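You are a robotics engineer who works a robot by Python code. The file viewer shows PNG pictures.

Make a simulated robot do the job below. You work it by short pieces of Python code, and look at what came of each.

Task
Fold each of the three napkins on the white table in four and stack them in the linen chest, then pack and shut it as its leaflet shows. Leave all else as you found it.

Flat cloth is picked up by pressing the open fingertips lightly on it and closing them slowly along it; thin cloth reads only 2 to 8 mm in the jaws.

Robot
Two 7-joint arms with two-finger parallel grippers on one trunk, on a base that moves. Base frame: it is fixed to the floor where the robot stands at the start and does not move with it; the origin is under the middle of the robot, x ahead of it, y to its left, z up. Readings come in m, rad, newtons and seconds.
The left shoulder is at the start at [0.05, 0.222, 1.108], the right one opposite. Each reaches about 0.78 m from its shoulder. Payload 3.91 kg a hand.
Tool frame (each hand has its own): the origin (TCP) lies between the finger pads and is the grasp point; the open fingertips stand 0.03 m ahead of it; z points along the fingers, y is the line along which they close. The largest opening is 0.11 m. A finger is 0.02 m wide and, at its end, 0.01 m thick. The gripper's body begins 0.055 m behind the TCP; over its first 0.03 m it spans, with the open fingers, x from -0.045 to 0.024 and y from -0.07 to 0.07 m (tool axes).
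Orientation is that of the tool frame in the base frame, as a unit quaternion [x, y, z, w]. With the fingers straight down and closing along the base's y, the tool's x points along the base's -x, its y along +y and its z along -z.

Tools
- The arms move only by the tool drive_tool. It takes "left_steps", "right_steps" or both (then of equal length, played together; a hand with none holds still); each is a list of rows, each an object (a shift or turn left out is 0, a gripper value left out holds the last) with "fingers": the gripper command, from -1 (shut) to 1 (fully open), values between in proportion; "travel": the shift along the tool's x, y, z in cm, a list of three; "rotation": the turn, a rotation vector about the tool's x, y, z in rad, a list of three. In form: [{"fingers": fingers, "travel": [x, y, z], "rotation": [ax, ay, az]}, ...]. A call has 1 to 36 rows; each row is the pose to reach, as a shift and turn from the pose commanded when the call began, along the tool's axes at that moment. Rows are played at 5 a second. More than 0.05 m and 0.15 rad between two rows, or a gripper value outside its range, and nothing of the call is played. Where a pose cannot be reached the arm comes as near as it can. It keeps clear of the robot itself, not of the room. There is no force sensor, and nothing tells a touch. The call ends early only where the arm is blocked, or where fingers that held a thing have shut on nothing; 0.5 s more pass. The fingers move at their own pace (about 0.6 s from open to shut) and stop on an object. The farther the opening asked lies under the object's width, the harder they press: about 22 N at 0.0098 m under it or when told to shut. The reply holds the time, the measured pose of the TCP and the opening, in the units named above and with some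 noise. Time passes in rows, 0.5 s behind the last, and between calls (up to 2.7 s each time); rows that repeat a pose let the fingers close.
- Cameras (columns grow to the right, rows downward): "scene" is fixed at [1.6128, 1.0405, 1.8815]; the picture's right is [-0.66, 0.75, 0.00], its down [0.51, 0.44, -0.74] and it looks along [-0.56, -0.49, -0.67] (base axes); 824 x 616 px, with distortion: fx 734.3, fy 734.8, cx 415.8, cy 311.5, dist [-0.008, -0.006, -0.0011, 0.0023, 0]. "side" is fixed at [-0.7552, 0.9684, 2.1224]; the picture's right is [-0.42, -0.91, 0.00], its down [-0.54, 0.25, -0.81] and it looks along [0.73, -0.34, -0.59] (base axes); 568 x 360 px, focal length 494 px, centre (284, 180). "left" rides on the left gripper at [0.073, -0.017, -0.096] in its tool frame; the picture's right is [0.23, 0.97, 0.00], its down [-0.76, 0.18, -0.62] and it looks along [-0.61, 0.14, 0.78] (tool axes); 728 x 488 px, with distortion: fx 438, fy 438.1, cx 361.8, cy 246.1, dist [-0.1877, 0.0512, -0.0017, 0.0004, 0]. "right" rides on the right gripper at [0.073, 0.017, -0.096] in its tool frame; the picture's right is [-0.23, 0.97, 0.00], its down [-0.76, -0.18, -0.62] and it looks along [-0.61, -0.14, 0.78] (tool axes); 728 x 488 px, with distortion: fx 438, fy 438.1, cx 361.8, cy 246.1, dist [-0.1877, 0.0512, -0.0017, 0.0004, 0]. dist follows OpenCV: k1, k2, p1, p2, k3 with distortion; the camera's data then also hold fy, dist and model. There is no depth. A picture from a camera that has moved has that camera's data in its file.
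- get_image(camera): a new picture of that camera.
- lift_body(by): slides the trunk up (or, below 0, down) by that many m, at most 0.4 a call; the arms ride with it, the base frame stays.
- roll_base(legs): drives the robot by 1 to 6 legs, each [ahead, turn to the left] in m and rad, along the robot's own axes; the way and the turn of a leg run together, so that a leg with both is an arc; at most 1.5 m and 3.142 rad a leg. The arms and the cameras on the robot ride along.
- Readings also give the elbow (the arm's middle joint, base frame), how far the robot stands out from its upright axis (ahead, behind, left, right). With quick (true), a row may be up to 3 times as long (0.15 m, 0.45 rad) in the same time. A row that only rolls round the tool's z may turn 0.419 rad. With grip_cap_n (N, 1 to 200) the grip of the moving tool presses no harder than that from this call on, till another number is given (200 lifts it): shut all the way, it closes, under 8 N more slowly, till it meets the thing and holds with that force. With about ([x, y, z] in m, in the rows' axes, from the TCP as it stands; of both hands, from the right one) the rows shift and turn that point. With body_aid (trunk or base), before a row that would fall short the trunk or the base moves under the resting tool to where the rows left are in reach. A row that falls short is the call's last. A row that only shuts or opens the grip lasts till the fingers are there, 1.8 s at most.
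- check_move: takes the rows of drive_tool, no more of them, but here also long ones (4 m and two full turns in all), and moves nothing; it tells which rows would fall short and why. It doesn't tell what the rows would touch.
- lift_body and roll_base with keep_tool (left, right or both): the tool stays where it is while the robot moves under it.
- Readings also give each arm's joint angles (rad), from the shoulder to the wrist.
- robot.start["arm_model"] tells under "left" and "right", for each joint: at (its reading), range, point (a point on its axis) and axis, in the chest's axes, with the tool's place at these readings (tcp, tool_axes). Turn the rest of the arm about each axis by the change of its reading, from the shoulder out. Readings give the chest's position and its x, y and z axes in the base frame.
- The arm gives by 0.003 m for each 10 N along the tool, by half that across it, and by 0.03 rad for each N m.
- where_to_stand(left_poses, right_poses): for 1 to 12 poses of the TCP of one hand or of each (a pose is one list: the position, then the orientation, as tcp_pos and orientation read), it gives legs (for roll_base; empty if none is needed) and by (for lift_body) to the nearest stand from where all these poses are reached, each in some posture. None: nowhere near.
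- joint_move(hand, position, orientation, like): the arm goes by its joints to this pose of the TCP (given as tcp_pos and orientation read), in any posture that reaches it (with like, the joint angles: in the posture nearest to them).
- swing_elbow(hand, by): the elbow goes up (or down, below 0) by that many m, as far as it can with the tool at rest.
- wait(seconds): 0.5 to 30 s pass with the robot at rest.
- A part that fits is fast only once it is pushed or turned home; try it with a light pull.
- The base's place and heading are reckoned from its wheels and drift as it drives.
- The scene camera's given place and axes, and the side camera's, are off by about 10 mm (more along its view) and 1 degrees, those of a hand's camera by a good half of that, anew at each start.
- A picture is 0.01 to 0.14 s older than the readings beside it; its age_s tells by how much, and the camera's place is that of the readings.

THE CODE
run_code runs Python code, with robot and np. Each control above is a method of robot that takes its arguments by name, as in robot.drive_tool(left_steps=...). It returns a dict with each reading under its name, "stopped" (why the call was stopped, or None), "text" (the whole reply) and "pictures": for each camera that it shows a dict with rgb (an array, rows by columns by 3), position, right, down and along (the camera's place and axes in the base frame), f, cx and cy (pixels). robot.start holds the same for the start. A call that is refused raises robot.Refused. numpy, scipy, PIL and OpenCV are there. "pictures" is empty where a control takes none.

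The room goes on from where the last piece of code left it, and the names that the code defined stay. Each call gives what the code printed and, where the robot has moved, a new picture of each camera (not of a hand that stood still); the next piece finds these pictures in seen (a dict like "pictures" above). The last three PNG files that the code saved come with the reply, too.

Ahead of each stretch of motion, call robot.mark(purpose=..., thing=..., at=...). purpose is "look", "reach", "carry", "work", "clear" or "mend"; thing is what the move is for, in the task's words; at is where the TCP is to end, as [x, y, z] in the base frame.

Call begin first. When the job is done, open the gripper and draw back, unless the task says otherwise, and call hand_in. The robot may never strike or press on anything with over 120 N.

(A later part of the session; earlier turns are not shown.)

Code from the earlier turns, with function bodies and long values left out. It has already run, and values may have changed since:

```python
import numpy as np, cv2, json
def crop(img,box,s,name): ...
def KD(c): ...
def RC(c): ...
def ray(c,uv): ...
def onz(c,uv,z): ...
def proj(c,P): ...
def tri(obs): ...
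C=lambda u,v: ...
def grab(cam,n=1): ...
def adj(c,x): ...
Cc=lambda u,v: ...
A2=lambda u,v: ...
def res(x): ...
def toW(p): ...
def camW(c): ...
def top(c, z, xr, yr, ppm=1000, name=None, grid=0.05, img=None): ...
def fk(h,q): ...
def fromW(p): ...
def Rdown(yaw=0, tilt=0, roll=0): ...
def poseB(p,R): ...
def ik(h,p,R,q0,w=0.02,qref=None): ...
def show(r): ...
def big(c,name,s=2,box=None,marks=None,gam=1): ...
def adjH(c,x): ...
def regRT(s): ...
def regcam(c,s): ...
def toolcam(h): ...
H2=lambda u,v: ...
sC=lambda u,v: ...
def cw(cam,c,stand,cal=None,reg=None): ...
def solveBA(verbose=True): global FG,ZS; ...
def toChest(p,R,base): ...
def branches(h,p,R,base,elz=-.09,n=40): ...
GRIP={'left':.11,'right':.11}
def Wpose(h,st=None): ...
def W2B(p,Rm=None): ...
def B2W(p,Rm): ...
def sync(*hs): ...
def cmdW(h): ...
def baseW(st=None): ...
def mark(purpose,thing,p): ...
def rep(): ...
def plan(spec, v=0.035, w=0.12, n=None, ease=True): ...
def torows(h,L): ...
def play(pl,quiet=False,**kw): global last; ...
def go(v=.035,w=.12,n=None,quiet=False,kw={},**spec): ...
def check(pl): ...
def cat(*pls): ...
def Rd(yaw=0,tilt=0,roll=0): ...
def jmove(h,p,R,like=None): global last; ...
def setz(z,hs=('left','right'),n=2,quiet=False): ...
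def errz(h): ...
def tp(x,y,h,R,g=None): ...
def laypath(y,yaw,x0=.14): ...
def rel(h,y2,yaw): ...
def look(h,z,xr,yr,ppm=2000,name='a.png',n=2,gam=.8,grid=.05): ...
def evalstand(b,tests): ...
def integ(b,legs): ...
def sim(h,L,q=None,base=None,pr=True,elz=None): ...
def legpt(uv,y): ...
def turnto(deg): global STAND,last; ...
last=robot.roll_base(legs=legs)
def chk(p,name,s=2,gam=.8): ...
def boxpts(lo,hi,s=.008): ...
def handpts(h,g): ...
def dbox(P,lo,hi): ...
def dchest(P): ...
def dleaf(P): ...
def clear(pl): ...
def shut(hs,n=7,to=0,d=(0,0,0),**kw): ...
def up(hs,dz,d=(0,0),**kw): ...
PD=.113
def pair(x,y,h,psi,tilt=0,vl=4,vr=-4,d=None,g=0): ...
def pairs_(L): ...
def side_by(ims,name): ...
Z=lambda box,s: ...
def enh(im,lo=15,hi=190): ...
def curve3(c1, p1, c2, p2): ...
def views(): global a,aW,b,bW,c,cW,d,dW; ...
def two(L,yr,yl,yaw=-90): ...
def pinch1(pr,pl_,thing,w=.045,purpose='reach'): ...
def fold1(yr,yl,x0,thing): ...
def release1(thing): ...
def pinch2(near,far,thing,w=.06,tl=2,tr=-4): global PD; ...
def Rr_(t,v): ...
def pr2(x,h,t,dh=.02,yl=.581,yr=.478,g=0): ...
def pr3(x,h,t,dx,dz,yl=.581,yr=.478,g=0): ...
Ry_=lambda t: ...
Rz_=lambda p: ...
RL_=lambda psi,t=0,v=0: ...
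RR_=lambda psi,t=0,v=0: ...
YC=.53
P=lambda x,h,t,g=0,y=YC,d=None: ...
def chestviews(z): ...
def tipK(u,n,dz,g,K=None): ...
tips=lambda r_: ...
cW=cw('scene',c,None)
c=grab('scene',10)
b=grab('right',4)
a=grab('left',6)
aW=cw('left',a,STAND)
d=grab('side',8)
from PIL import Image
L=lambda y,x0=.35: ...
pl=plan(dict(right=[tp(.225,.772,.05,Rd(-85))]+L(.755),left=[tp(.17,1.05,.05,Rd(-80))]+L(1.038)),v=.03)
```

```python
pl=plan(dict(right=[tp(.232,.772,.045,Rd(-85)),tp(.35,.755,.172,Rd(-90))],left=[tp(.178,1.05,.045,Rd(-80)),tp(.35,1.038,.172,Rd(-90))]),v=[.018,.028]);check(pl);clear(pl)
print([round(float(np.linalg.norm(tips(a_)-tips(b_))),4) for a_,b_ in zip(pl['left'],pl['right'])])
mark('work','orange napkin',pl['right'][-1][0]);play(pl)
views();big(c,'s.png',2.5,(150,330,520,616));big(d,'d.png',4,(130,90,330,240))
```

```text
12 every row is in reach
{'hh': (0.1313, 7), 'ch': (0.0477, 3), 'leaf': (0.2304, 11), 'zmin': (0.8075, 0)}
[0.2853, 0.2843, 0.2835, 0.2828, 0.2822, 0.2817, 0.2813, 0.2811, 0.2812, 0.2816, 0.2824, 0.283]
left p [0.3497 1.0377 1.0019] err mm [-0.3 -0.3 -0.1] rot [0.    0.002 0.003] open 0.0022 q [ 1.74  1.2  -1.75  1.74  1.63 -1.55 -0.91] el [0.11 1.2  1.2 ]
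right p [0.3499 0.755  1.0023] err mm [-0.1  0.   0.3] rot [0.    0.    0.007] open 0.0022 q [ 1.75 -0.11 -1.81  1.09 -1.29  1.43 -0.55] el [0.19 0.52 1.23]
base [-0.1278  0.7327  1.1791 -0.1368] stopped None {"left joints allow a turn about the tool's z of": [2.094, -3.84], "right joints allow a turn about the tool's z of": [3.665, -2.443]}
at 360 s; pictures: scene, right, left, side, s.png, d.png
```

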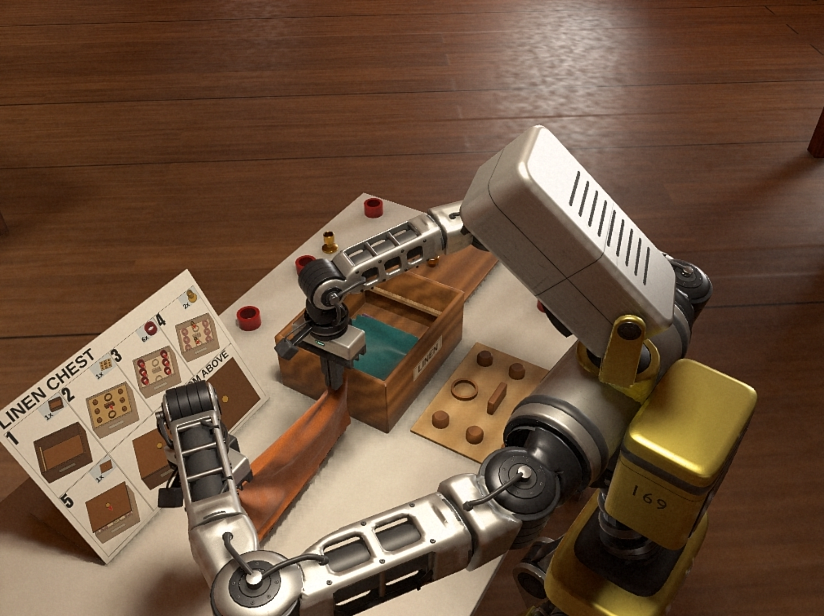

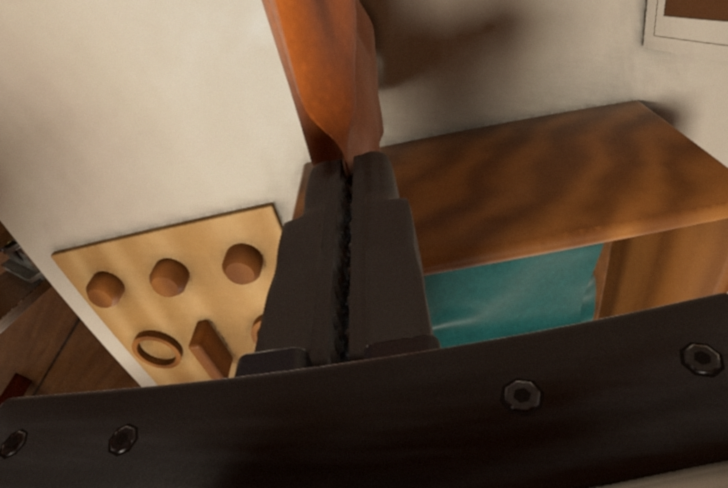

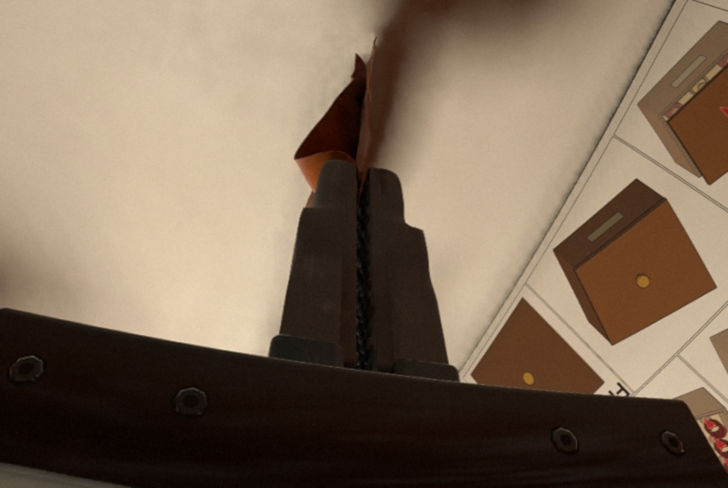

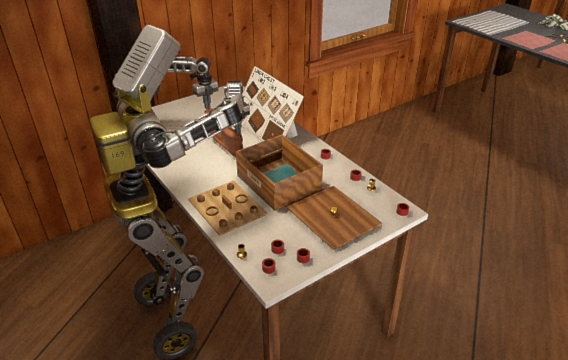

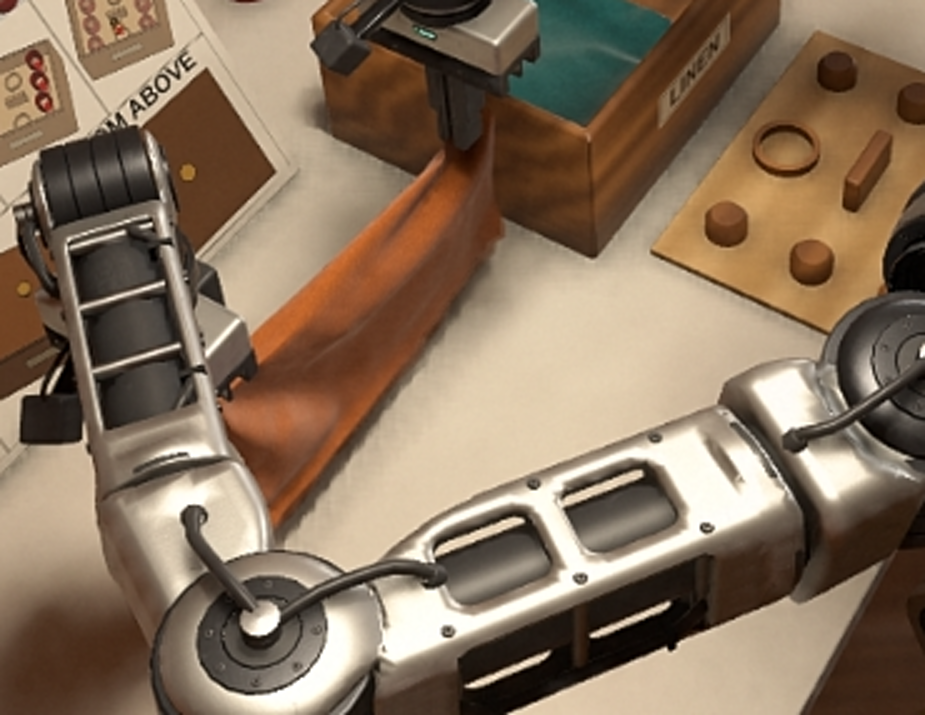

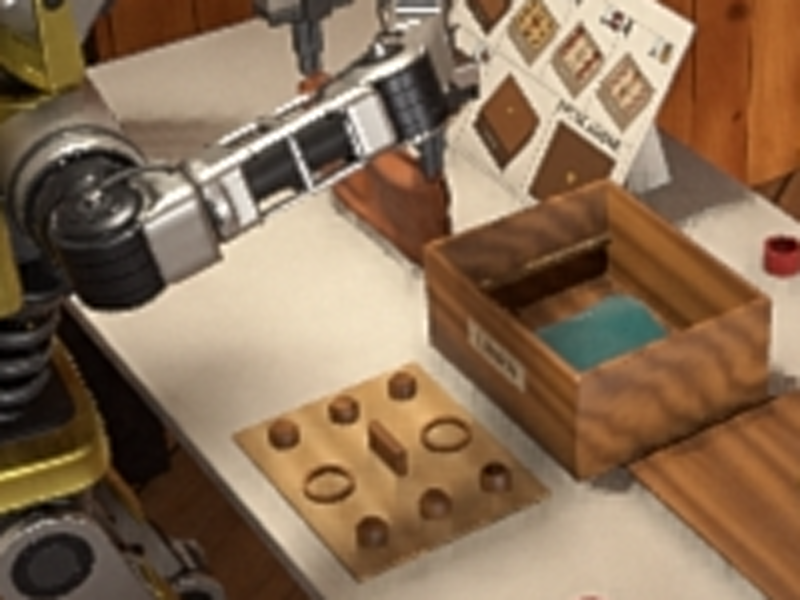

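```python
big(a,'a.png',4,(260,10,460,230),gam=.6)
for uv in [(357,55),(376,38),(294,158)]:
    for z in (.80,.81,.82,.83,.9,.93): print(uv,z,onz(aW,[uv],z))
```

```text
(357, 55) 0.8 [[0.3483 1.0362 0.8   ]]
(357, 55) 0.81 [[0.3477 1.0387 0.81  ]]
(357, 55) 0.82 [[0.3471 1.0412 0.82  ]]
(357, 55) 0.83 [[0.3466 1.0437 0.83  ]]
(357, 55) 0.9 [[0.3427 1.061  0.9   ]]
(357, 55) 0.93 [[0.341  1.0684 0.93  ]]
(376, 38) 0.8 [[0.3576 1.0497 0.8   ]]
(376, 38) 0.81 [[0.3567 1.0517 0.81  ]]
(376, 38) 0.82 [[0.3558 1.0537 0.82  ]]
(376, 38) 0.83 [[0.3549 1.0558 0.83  ]]
(376, 38) 0.9 [[0.3488 1.0699 0.9   ]]
(376, 38) 0.93 [[0.3461 1.0759 0.93  ]]
(294, 158) 0.8 [[0.3198 0.9525 0.8   ]]
(294, 158) 0.81 [[0.3202 0.9578 0.81  ]]
(294, 158) 0.82 [[0.3206 0.9632 0.82  ]]
(294, 158) 0.83 [[0.321  0.9685 0.83  ]]
(294, 158) 0.9 [[0.3239 1.0059 0.9   ]]
(294, 158) 0.93 [[0.3252 1.0219 0.93  ]]
at 360 s; pictures: a.png
```

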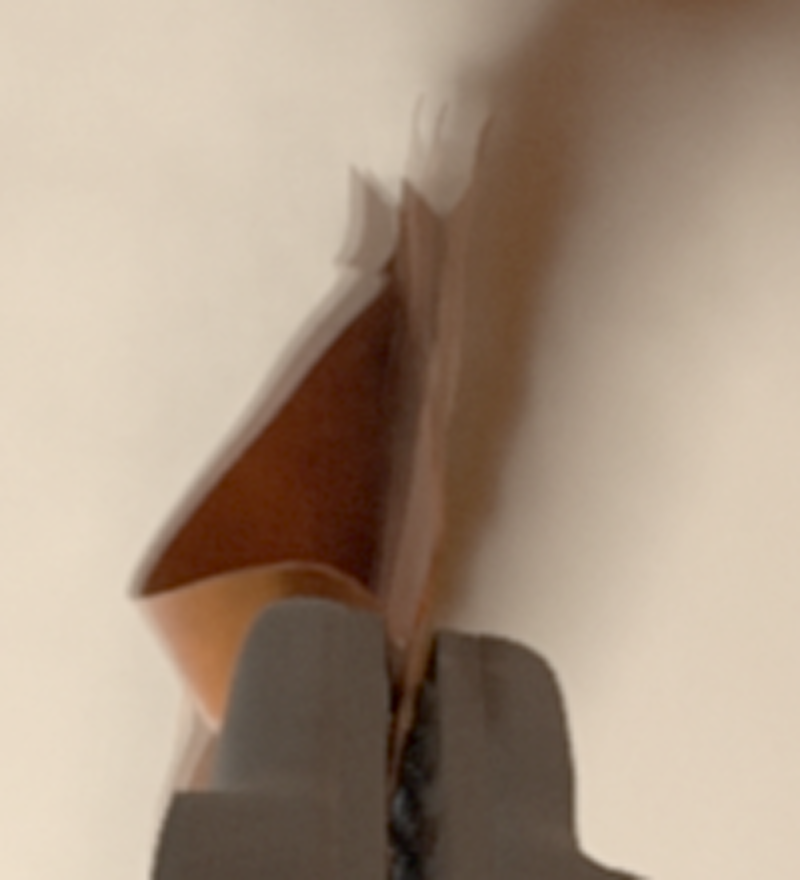

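```python
x0=.35
L=lambda y:[tp(x0-.045,y,.132,Rd(-90,5)),tp(x0-.105,y,.08,Rd(-90,13)),tp(x0-.155,y,.036,Rd(-90,20)),tp(x0-.185,y,.015,Rd(-90,24))]
pl=plan(dict(right=L(.755),left=L(1.038)),v=.02);check(pl);clear(pl)
mark('work','orange napkin',pl['right'][-1][0]);play(pl)
views();big(c,'s.png',2.5,(150,330,520,616))
```

```text
14 every row is in reach
{'hh': (0.1334, 8), 'ch': (0.0464, 8), 'leaf': (0.2351, 0), 'zmin': (0.8109, 13)}
left p [0.1516 1.0381 0.8425] err mm [-1.2  0.1  0.1] rot [-0.004  0.002  0.007] open 0.0022 q [ 1.24  1.74 -2.17  2.5   0.3  -0.88 -0.18] el [-0.05  1.24  1.18]
right p [0.1529 0.7553 0.8427] err mm [0.1 0.3 0.3] rot [ 0.003 -0.001  0.004] open 0.0022 q [ 1.57 -0.18 -2.17  2.   -2.22  1.29  0.7 ] el [0.19 0.54 1.17]
base [-0.1279  0.7327  1.1786 -0.1368] stopped None {"left joints allow a turn about the tool's z of": [2.967, -3.316], "right joints allow a turn about the tool's z of": [2.967, -3.84]}
at 363 s; pictures: scene, right, left, side, s.png
```

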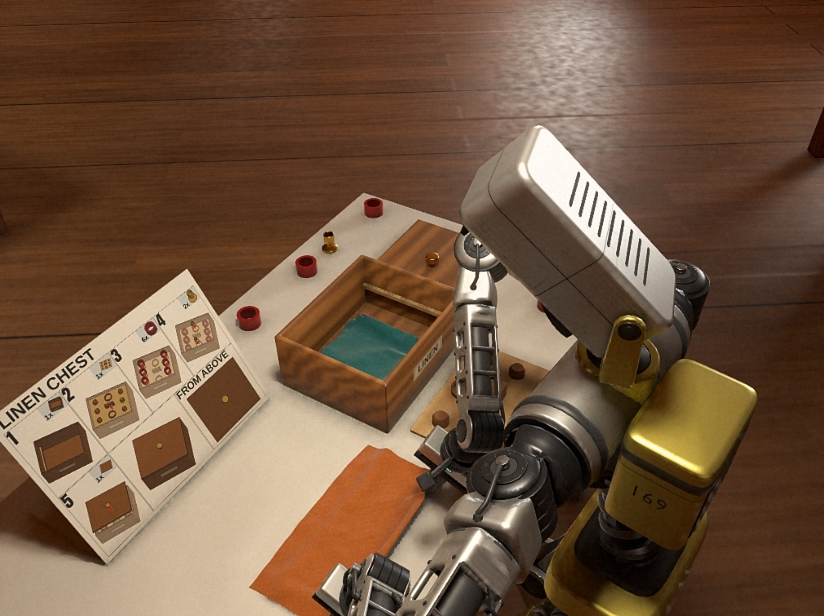

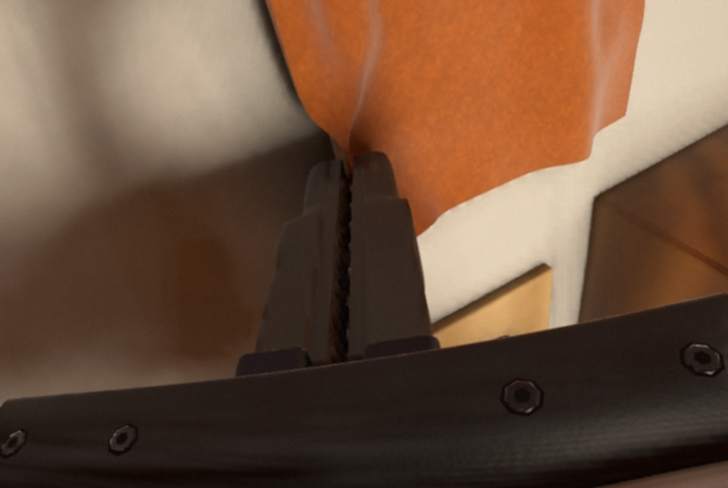

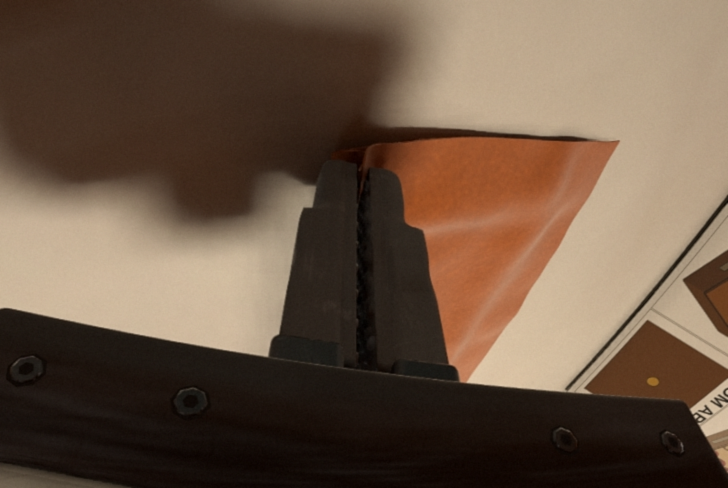

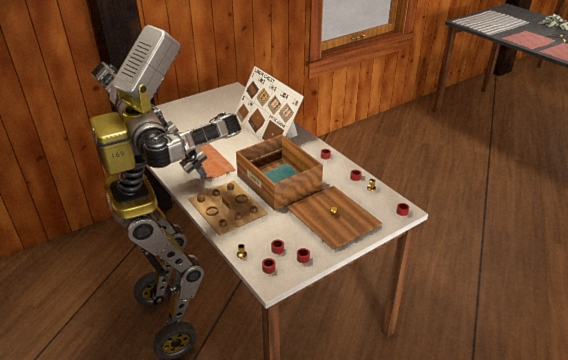

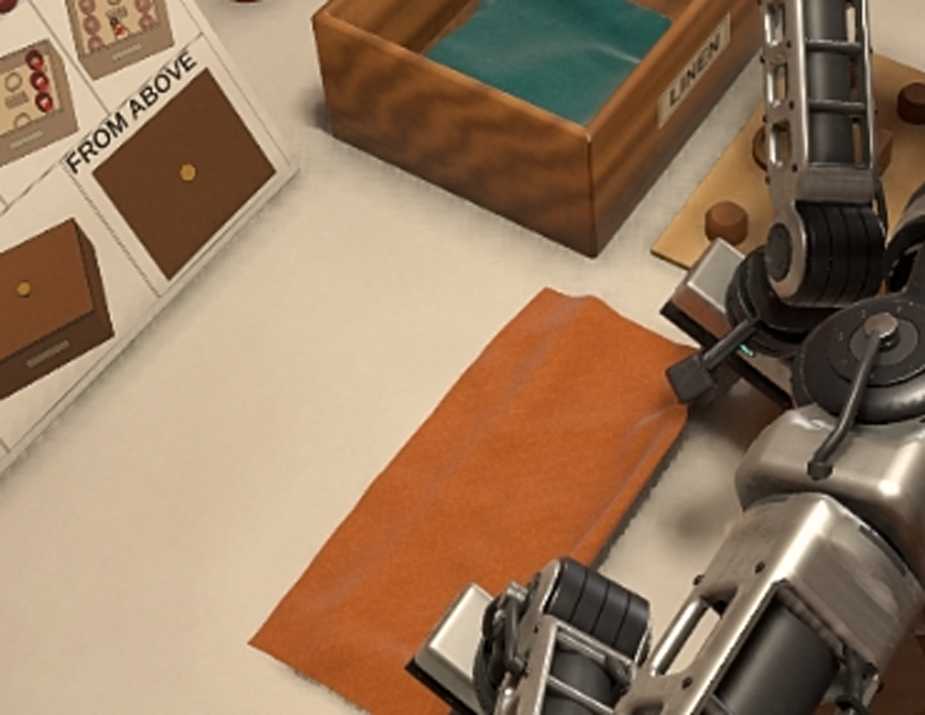

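```python
top(cW,.803,(.12,.40),(.68,1.10),2000,'a.png',.05)
look('right',.803,(.12,.40),(.68,.95),2500,'b.png',gam=1)
look('left',.803,(.12,.40),(.85,1.10),2500,'c.png',gam=1)
```

```text
at 363 s; pictures: a.png, b.png, c.png
```

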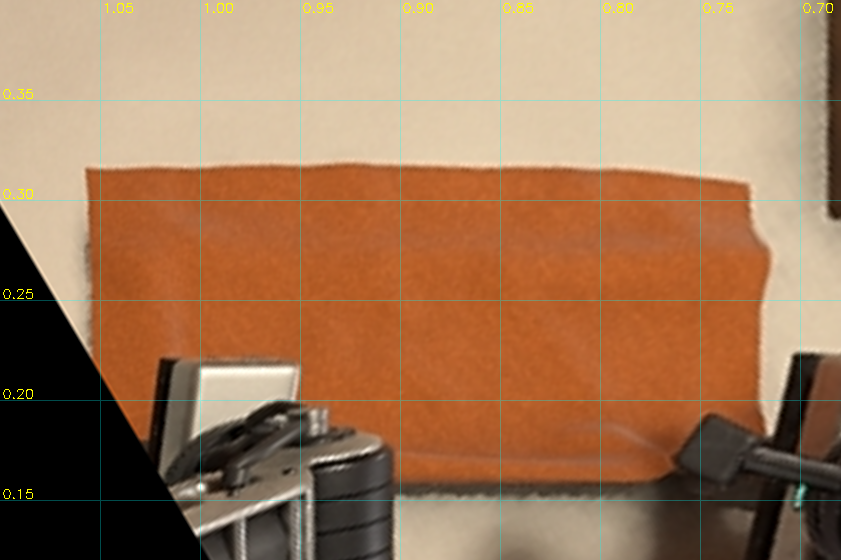

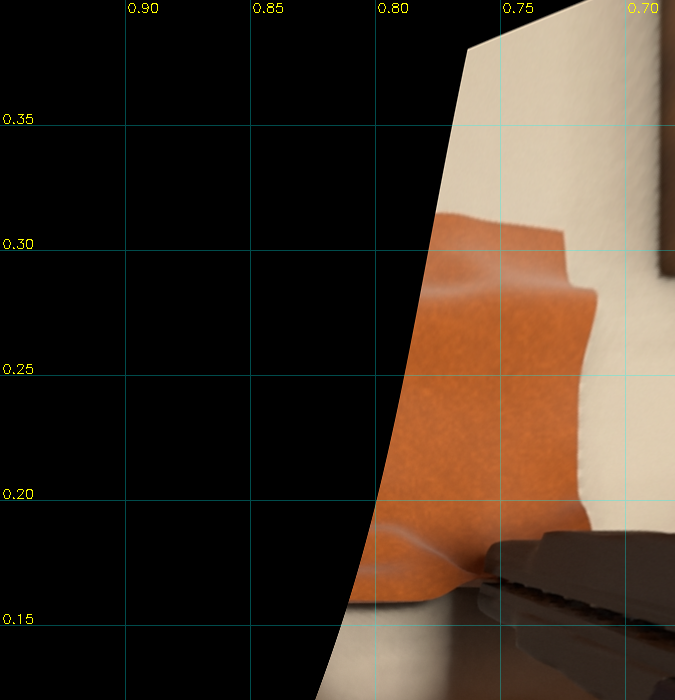

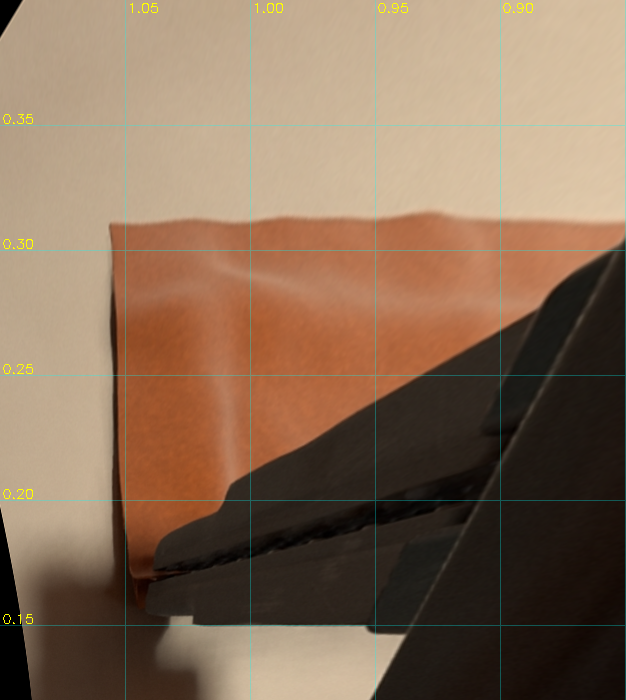

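```python
L=lambda y:[tp(.135,y,.02,Rd(-90,15)),tp(.105,y,.015,Rd(-90,8))]
pl=plan(dict(right=L(.755),left=L(1.038)),v=.012);check(pl);clear(pl)
print([ (j['range']) for j in robot.start['arm_model']['left']['joints']] if 'joints' in robot.start['arm_model']['left'] else robot.start['arm_model']['left'])
print({k:v for k,v in last.items() if k not in('pictures','text')})
```

```text
6 left hand would fall short: row 2, 3, 4, 5, 6 (row 2: joint 4 at its end (1 is at the shoulder); short by 0.005 m and 0.017 rad; the last pose is in reach with the trunk moved by 0.05 m; with body_aid the robot looks for a place from which the rows are in reach)
{'hh': (0.1334, 2), 'ch': (0.1038, 0), 'leaf': (0.343, 0), 'zmin': (0.8131, 0)}
{'at': [-0.54035, 2.10469, 0.48782, 2.12581, 1.90764, -1.24529, 0.76672], 'range': [[-1.15192, 2.96706], [-0.40143, 2.56563], [-2.56563, 2.56563], [0.03491, 2.51327], [-2.86234, 2.86234], [-2.00713, 2.00713], [-3.00197, 3.00197]], 'point': [[0.05, 0.1578, 0.0], [0.05, 0.2222, 0.0], [0.0734, 0.2991, 0.039], [0.1472, 0.4736, 0.1277], [0.2247, 0.4253, 0.1043], [0.3583, 0.2967, 0.0412], [0.3583, 0.2969, -0.0138]], 'axis': [[0.0, -1.0, 0.0], [0.8575, 0.0, -0.5145], [-0.2618, -0.8608, -0.4364], [0.0107, 0.4496, -0.8932], [-0.6822, 0.6564, 0.3222], [-0.6936, -0.7204, -0.001], [0.0012, -0.0025, 1.0]], 'slides': [False, False, False, False, False, False, False], 'tcp': [0.3581, 0.2972, -0.1488], 'tool_axes': [[-1.0, -0.0002, 0.0012], [-0.0002, 1.0, 0.0025], [-0.0012, 0.0025, -1.0]]}
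{'stopped': None, 'clock': 363.5, 'left_tcp_pos': [1.3236, 0.665, 0.8425], 'left_orientation': [0.973, 0.103, 0.02, 0.206], 'left_opening': 0.0022, 'left_joint angles': [1.243, 1.74, -2.169, 2.496, 0.298, -0.883, -0.175], 'left_elbow': [1.486, 0.9, 1.179], 'right_tcp_pos': [1.0469, 0.6065, 0.8427], 'right_orientation': [0.973, 0.101, 0.023, 0.207], 'right_opening': 0.0022, 'right_joint angles': [1.571, -0.18, -2.166, 2.005, -2.22, 1.286, 0.705], 'right_elbow': [0.84, 0.527, 1.167], "left joints allow a turn about the tool's z of": [2.967, -3.316], "right joints allow a turn about the tool's z of": [2.967, -3.84], 'trunk travel left (down, up)': [-0.421, 0.061], 'robot x, y, heading': [0.969, 0.878, -1.504], 'stands out': [0.4, 0.29, 0.58, 0.29], 'chest position': [0.968, 0.877, 1.1786], 'chest axes': [[0.0713, -0.9975, 0.0001], [0.9975, 0.0713, 0.0], [0.0, 0.0001, 1.0]]}
at 363 s; pictures: scene, side
```

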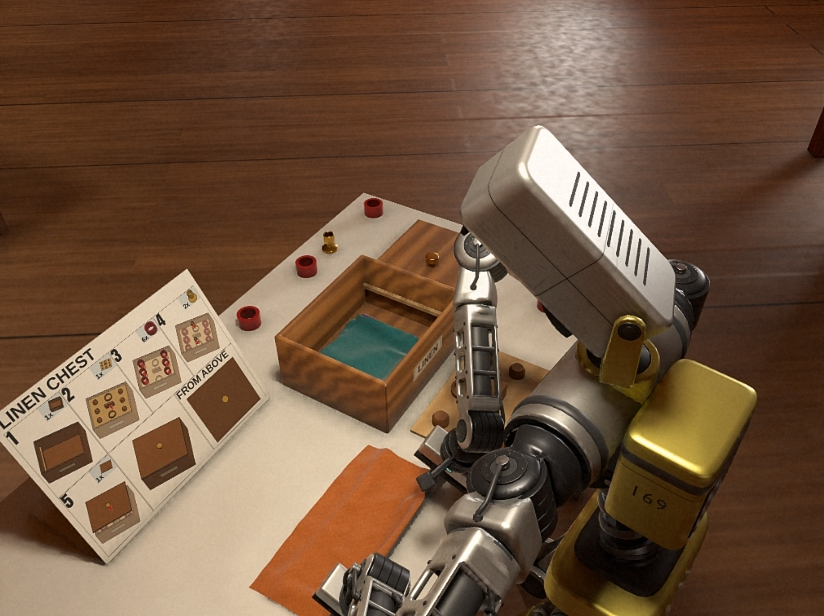

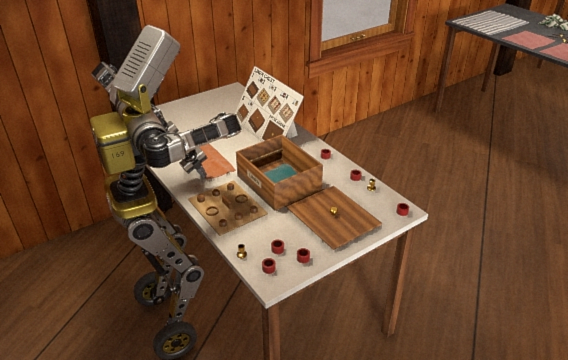

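```python
pl=plan(dict(right=[tp(.143,.755,.018,Rd(-90,18)),tp(.12,.755,.015,Rd(-90,14))],left=[tp(.143,1.038,.018,Rd(-90,14)),tp(.12,1.038,.015,Rd(-90,6))]),v=.012);check(pl);clear(pl)
b75=baseW().copy();b75[3]=np.radians(7.5)
PP=pair(.19,.89,0,0,0,2,-4,d=.11,g=.06)
sim('left',[tp(.13,1.0,.15,Rd(-60)),tp(.13,.94,.15,Rd(-30,4)),PP['left']],base=b75);sim('right',[tp(.2,.8,.15,Rd(-130)),tp(.26,.85,.14,Rd(-170,-3)),PP['right']],base=b75)
```

```text
5 every row is in reach
{'hh': (0.1334, 1), 'ch': (0.104, 0), 'leaf': (0.3424, 0), 'zmin': (0.8126, 0)}
left [0.13 1.   0.98] [ 1.72  1.21 -1.77  2.43  1.56 -1.49  0.04] 0.0 0.0 [-0.02  1.24  1.19]
left [0.128 0.94  0.98 ] [ 1.68  0.98 -1.73  2.5   1.49 -1.47  0.86] 0.0 0.0 [0.04 1.22 1.2 ]
left [0.134 0.89  0.83 ] [ 1.23  0.71 -1.87  2.24  1.   -1.34  1.51] 0.0 0.0 [0.09 1.17 1.09]
right [0.2  0.8  0.98] [ 1.69  0.2  -1.71  1.89 -1.5   1.42  0.93] 0.0 0.0 [0.25 0.52 1.21]
right [0.262 0.85  0.97 ] [ 1.65  0.04 -1.72  1.47 -1.43  1.43  1.36] 0.0 0.0 [0.24 0.57 1.2 ]
right [0.247 0.89  0.83 ] [ 1.37 -0.16 -1.89  1.18 -1.57  1.24  1.49] 0.0 0.0 [0.22 0.62 1.12]
at 363 s; pictures: scene, side
```

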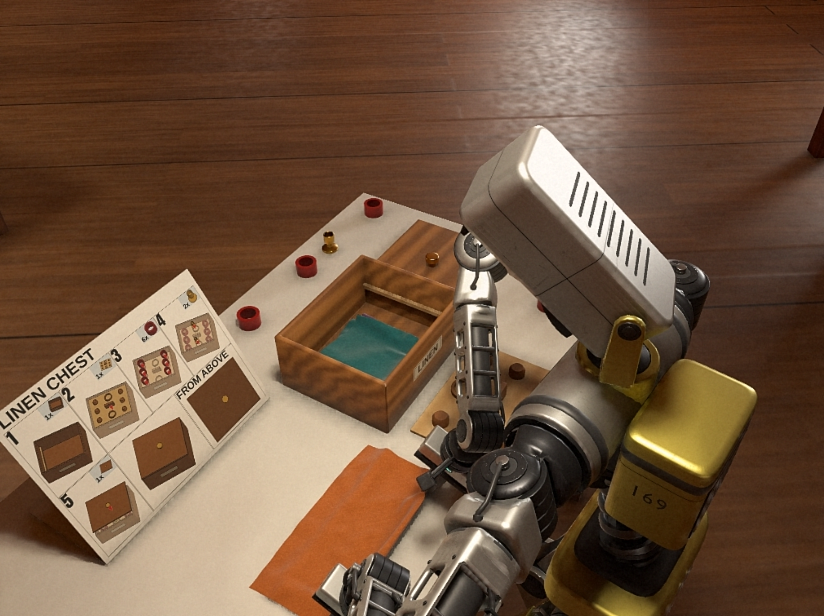

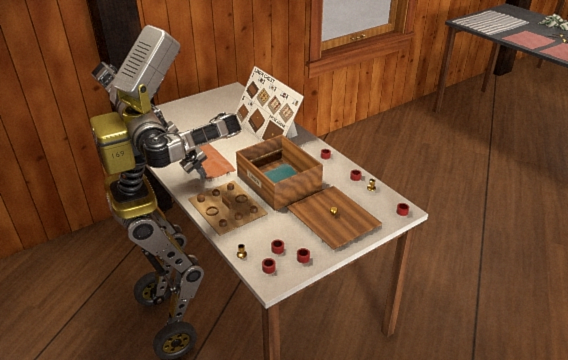

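```python
mark('work','orange napkin',pl['right'][-1][0]);play(pl)
views();top(cW,.803,(.08,.36),(.68,1.10),2000,'a.png',.05)
```

```text
left p [0.1159 1.0378 0.8448] err mm [-1.  -0.2 -0. ] rot [ 0.005 -0.002  0.001] open 0.0022 q [ 1.22  1.73 -2.02  2.5   0.81 -1.03 -0.46] el [-0.04  1.24  1.18]
right p [0.1131 0.7551 0.8443] err mm [0.3 0.1 0.2] rot [ 0.    -0.004  0.004] open 0.0022 q [ 1.54 -0.16 -2.11  2.05 -2.08  1.26  0.65] el [0.19 0.53 1.16]
base [-0.1278  0.7326  1.1786 -0.1368] stopped None {"left joints allow a turn about the tool's z of": [2.443, -3.491], "right joints allow a turn about the tool's z of": [3.142, -3.84]}
at 365 s; pictures: scene, right, left, side, a.png
```

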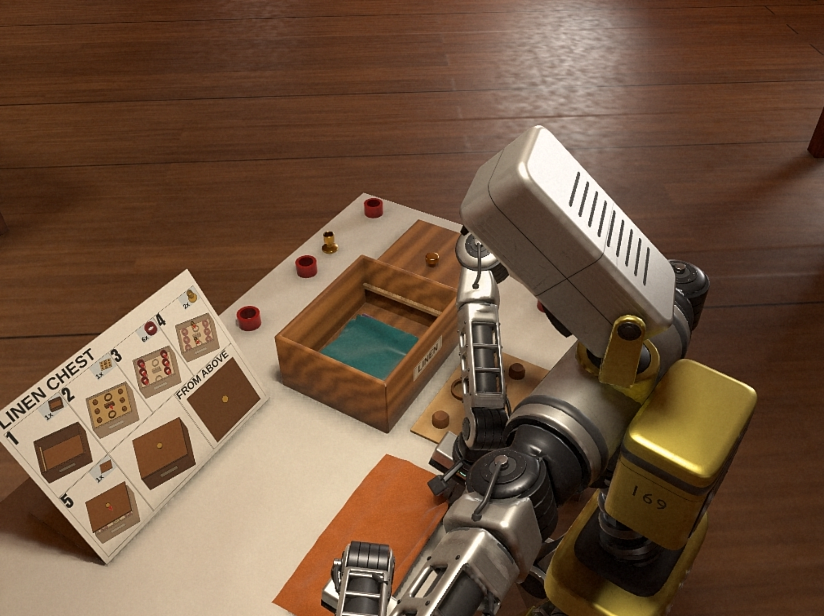

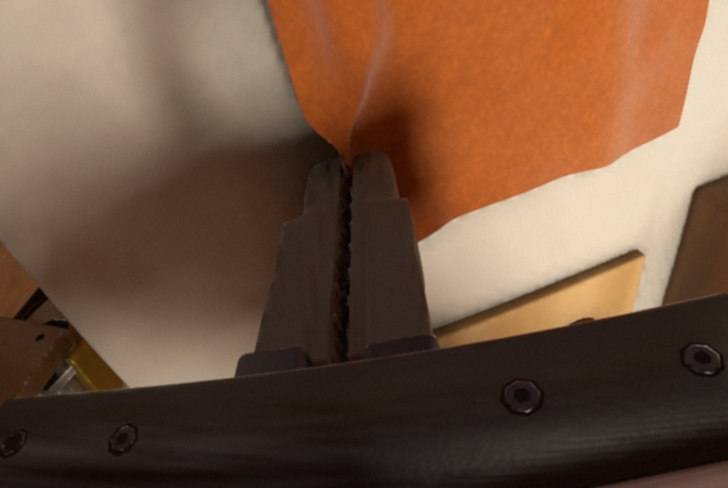

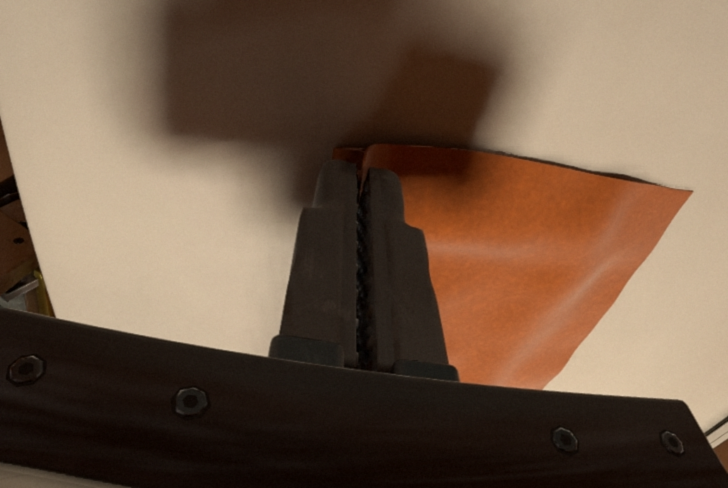

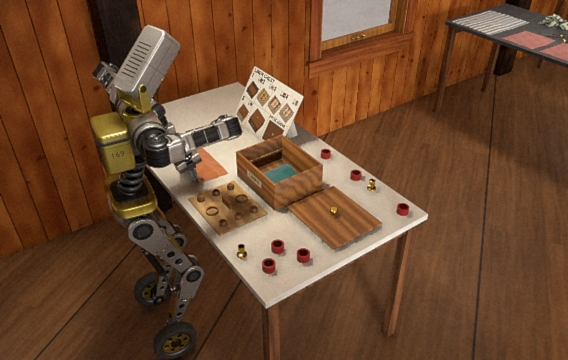

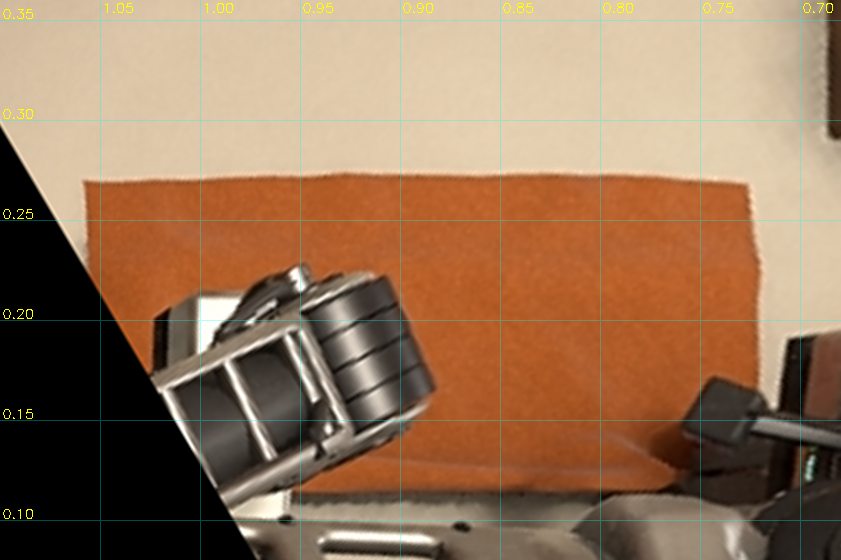

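```python
for x0 in (.125,.14,.155):
    pl=plan(dict(right=[tp(x0+.01,.755,.09,Rd(-90,4)),tp(x0,.755,.185,Rd(-90))],left=[tp(x0+.01,1.038,.09,Rd(-90,2)),tp(x0,1.039,.185,Rd(-90))]),v=.025);print(x0);check(pl)
```

```text
0.125
8 left hand would fall short: row 3, 4, 5, 6, 7, 8 (row 3: joint 4 at its end (1 is at the shoulder); short by 0.025 m and 0.017 rad; the last pose is in reach with the trunk moved by -0.1 m; with body_aid the robot looks for a place from which the rows are in reach)
0.14
9 left hand would fall short: row 6, 7, 8, 9 (row 6: joint 4 at its end (1 is at the shoulder); short by 0.011 m and 0.0 rad; the last pose is in reach with the trunk moved by -0.05 m; with body_aid the robot looks for a place from which the rows are in reach)
0.155
9 every row is in reach
at 365 s; pictures: scene, side
```

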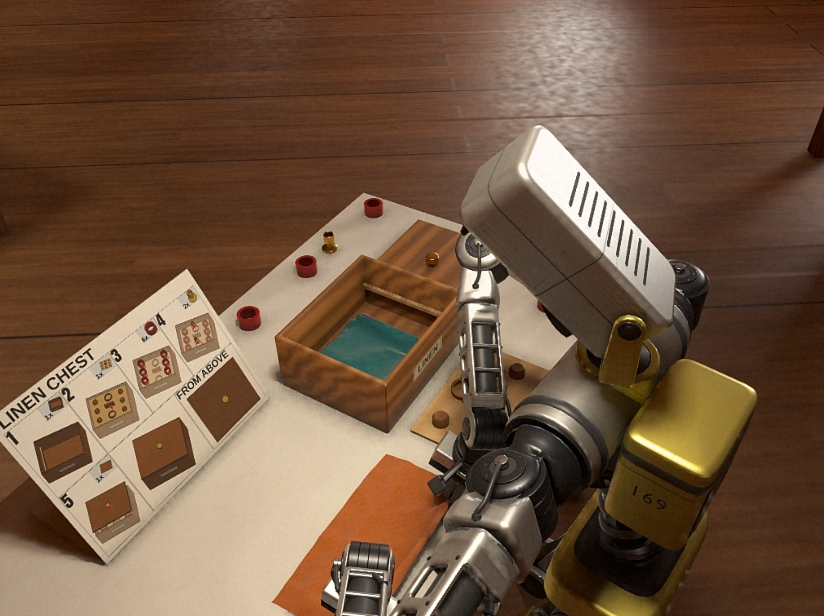

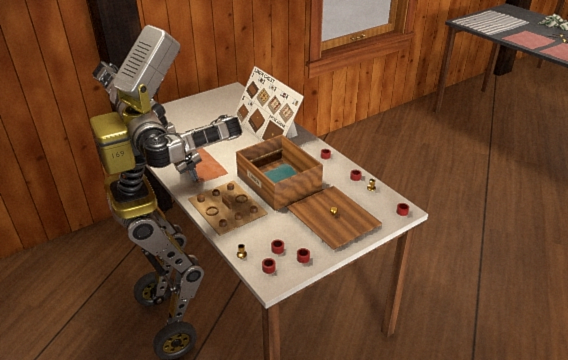

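```python
pl=plan(dict(right=[tp(.135,.755,.09,Rd(-90,0)),tp(.13,.755,.182,Rd(-90,-9))],left=[tp(.135,1.038,.09,Rd(-90,-3)),tp(.13,1.039,.182,Rd(-90,-9))]),v=.025);check(pl);clear(pl)
mark('mend','orange napkin',pl['right'][-1][0]);play(pl)
views();big(c,'s.png',2.5,(200,380,570,616));big(d,'d.png',5,(130,100,290,220));big(a,'a.png',3,(230,0,500,230),gam=.6)
```

```text
8 every row is in reach
{'hh': (0.1334, 1), 'ch': (0.0998, 2), 'leaf': (0.3708, 1), 'zmin': (0.8242, 0)}
left p [0.1342 1.0389 1.0121] err mm [-0.5 -0.1  0.5] rot [ 0.002 -0.004  0.003] open 0.0022 q [ 1.62  1.73 -1.53  2.46  1.76 -1.74 -0.69] el [-0.04  1.24  1.18]
right p [0.1346 0.755  1.012 ] err mm [-0.1 -0.   0.4] rot [ 0.002 -0.     0.003] open 0.0022 q [ 1.75  0.06 -1.65  1.92 -1.26  1.42  0.11] el [0.18 0.47 1.23]
base [-0.1278  0.7327  1.1803 -0.1368] stopped None {"left joints allow a turn about the tool's z of": [2.269, -3.665], "right joints allow a turn about the tool's z of": [3.84, -3.142]}
at 369 s; pictures: scene, right, left, side, s.png, d.png, a.png
```

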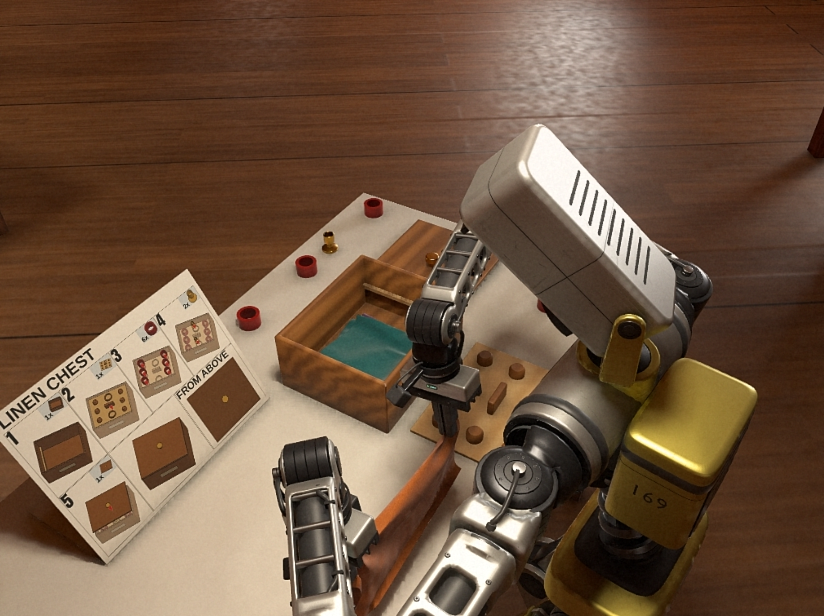

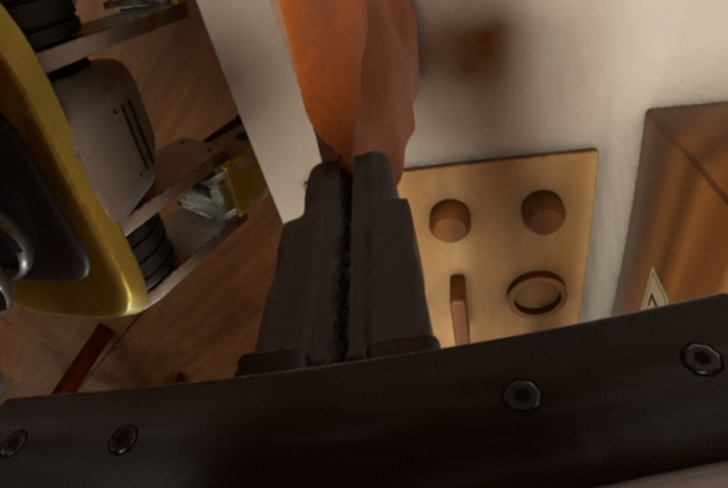

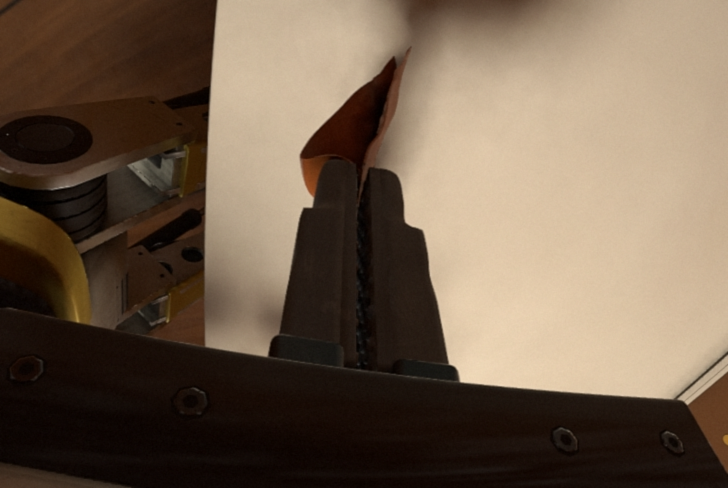

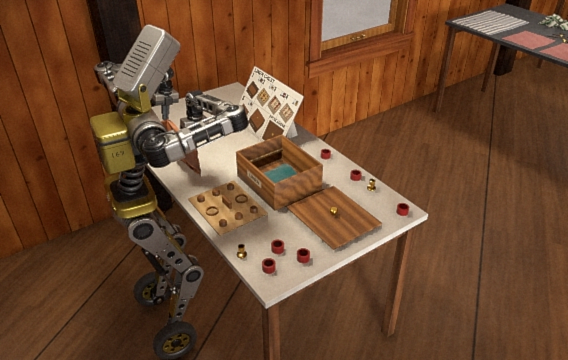

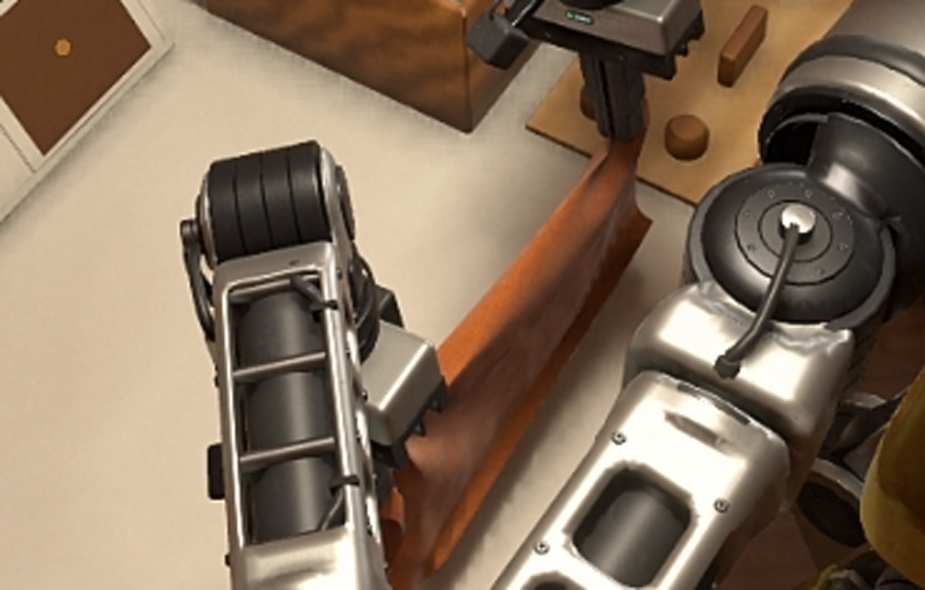

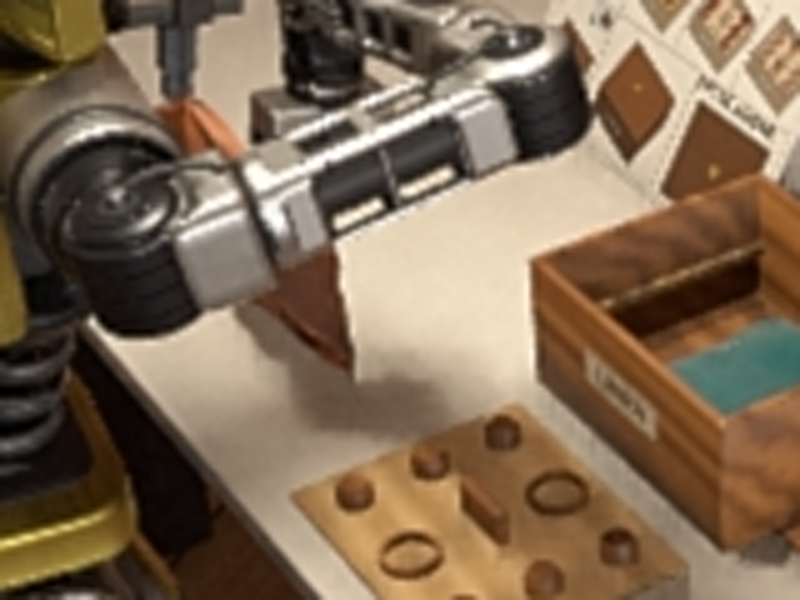

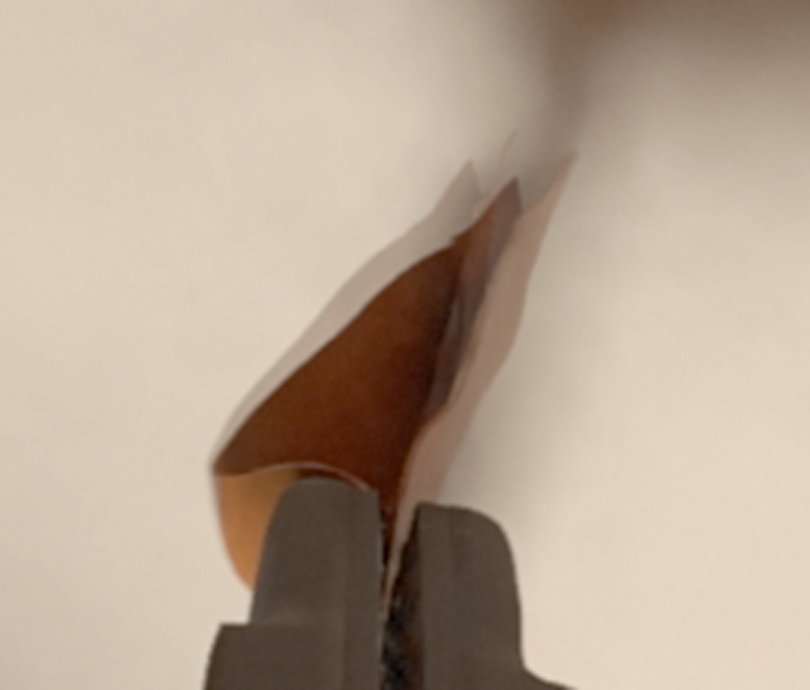

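```python
x0=.13
L=lambda y:[tp(x0+.018,y,.155,Rd(-90,-9)),tp(x0+.055,y,.127,Rd(-90,-10)),tp(x0+.11,y,.078,Rd(-90,-14)),tp(x0+.158,y,.036,Rd(-90,-20)),tp(x0+.188,y,.015,Rd(-90,-24))]
pl=plan(dict(right=L(.755),left=L(1.039)),v=.018);check(pl);clear(pl)
mark('work','orange napkin',pl['right'][-1][0]);play(pl)
views();top(cW,.803,(.10,.38),(.68,1.10),2000,'a.png',.05)
```

```text
16 right hand would fall short: row 16 (row 16: joint 2 at its end (1 is at the shoulder); short by 0.009 m and 0.017 rad; the last pose is in reach with the trunk moved by -0.05 m; with body_aid the robot looks for a place from which the rows are in reach)
{'hh': (0.1344, 2), 'ch': (0.0255, 15), 'leaf': (0.1436, 15), 'zmin': (0.8109, 15)}
left p [0.3291 1.0395 0.8425] err mm [-1.1  0.5  0.1] rot [-0.002 -0.005  0.004] open 0.0022 q [ 1.32  0.94 -1.74  1.29  1.72 -1.54 -1.11] el [0.16 1.15 1.13]
right p [0.3228 0.7547 0.847 ] err mm [-7.4 -0.3  4.6] rot [ 0.004 -0.014  0.004] open 0.0022 q [ 1.25 -0.42 -1.61  0.3  -1.52  1.65 -0.98] el [0.16 0.61 1.1 ]
base [-0.128   0.7328  1.1801 -0.1368] stopped None {'right hand out of reach, approached as far as the arm can': 'row 16 (row 16: joint 2 at its end (1 is at the shoulder); short by 0.009 m and 0.017 rad)', "left joints allow a turn about the tool's z of": [1.745, -4.189], "right joints allow a turn about the tool's z of": [3.84, -1.92]}
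at 372 s; pictures: scene, right, left, side, a.png
```

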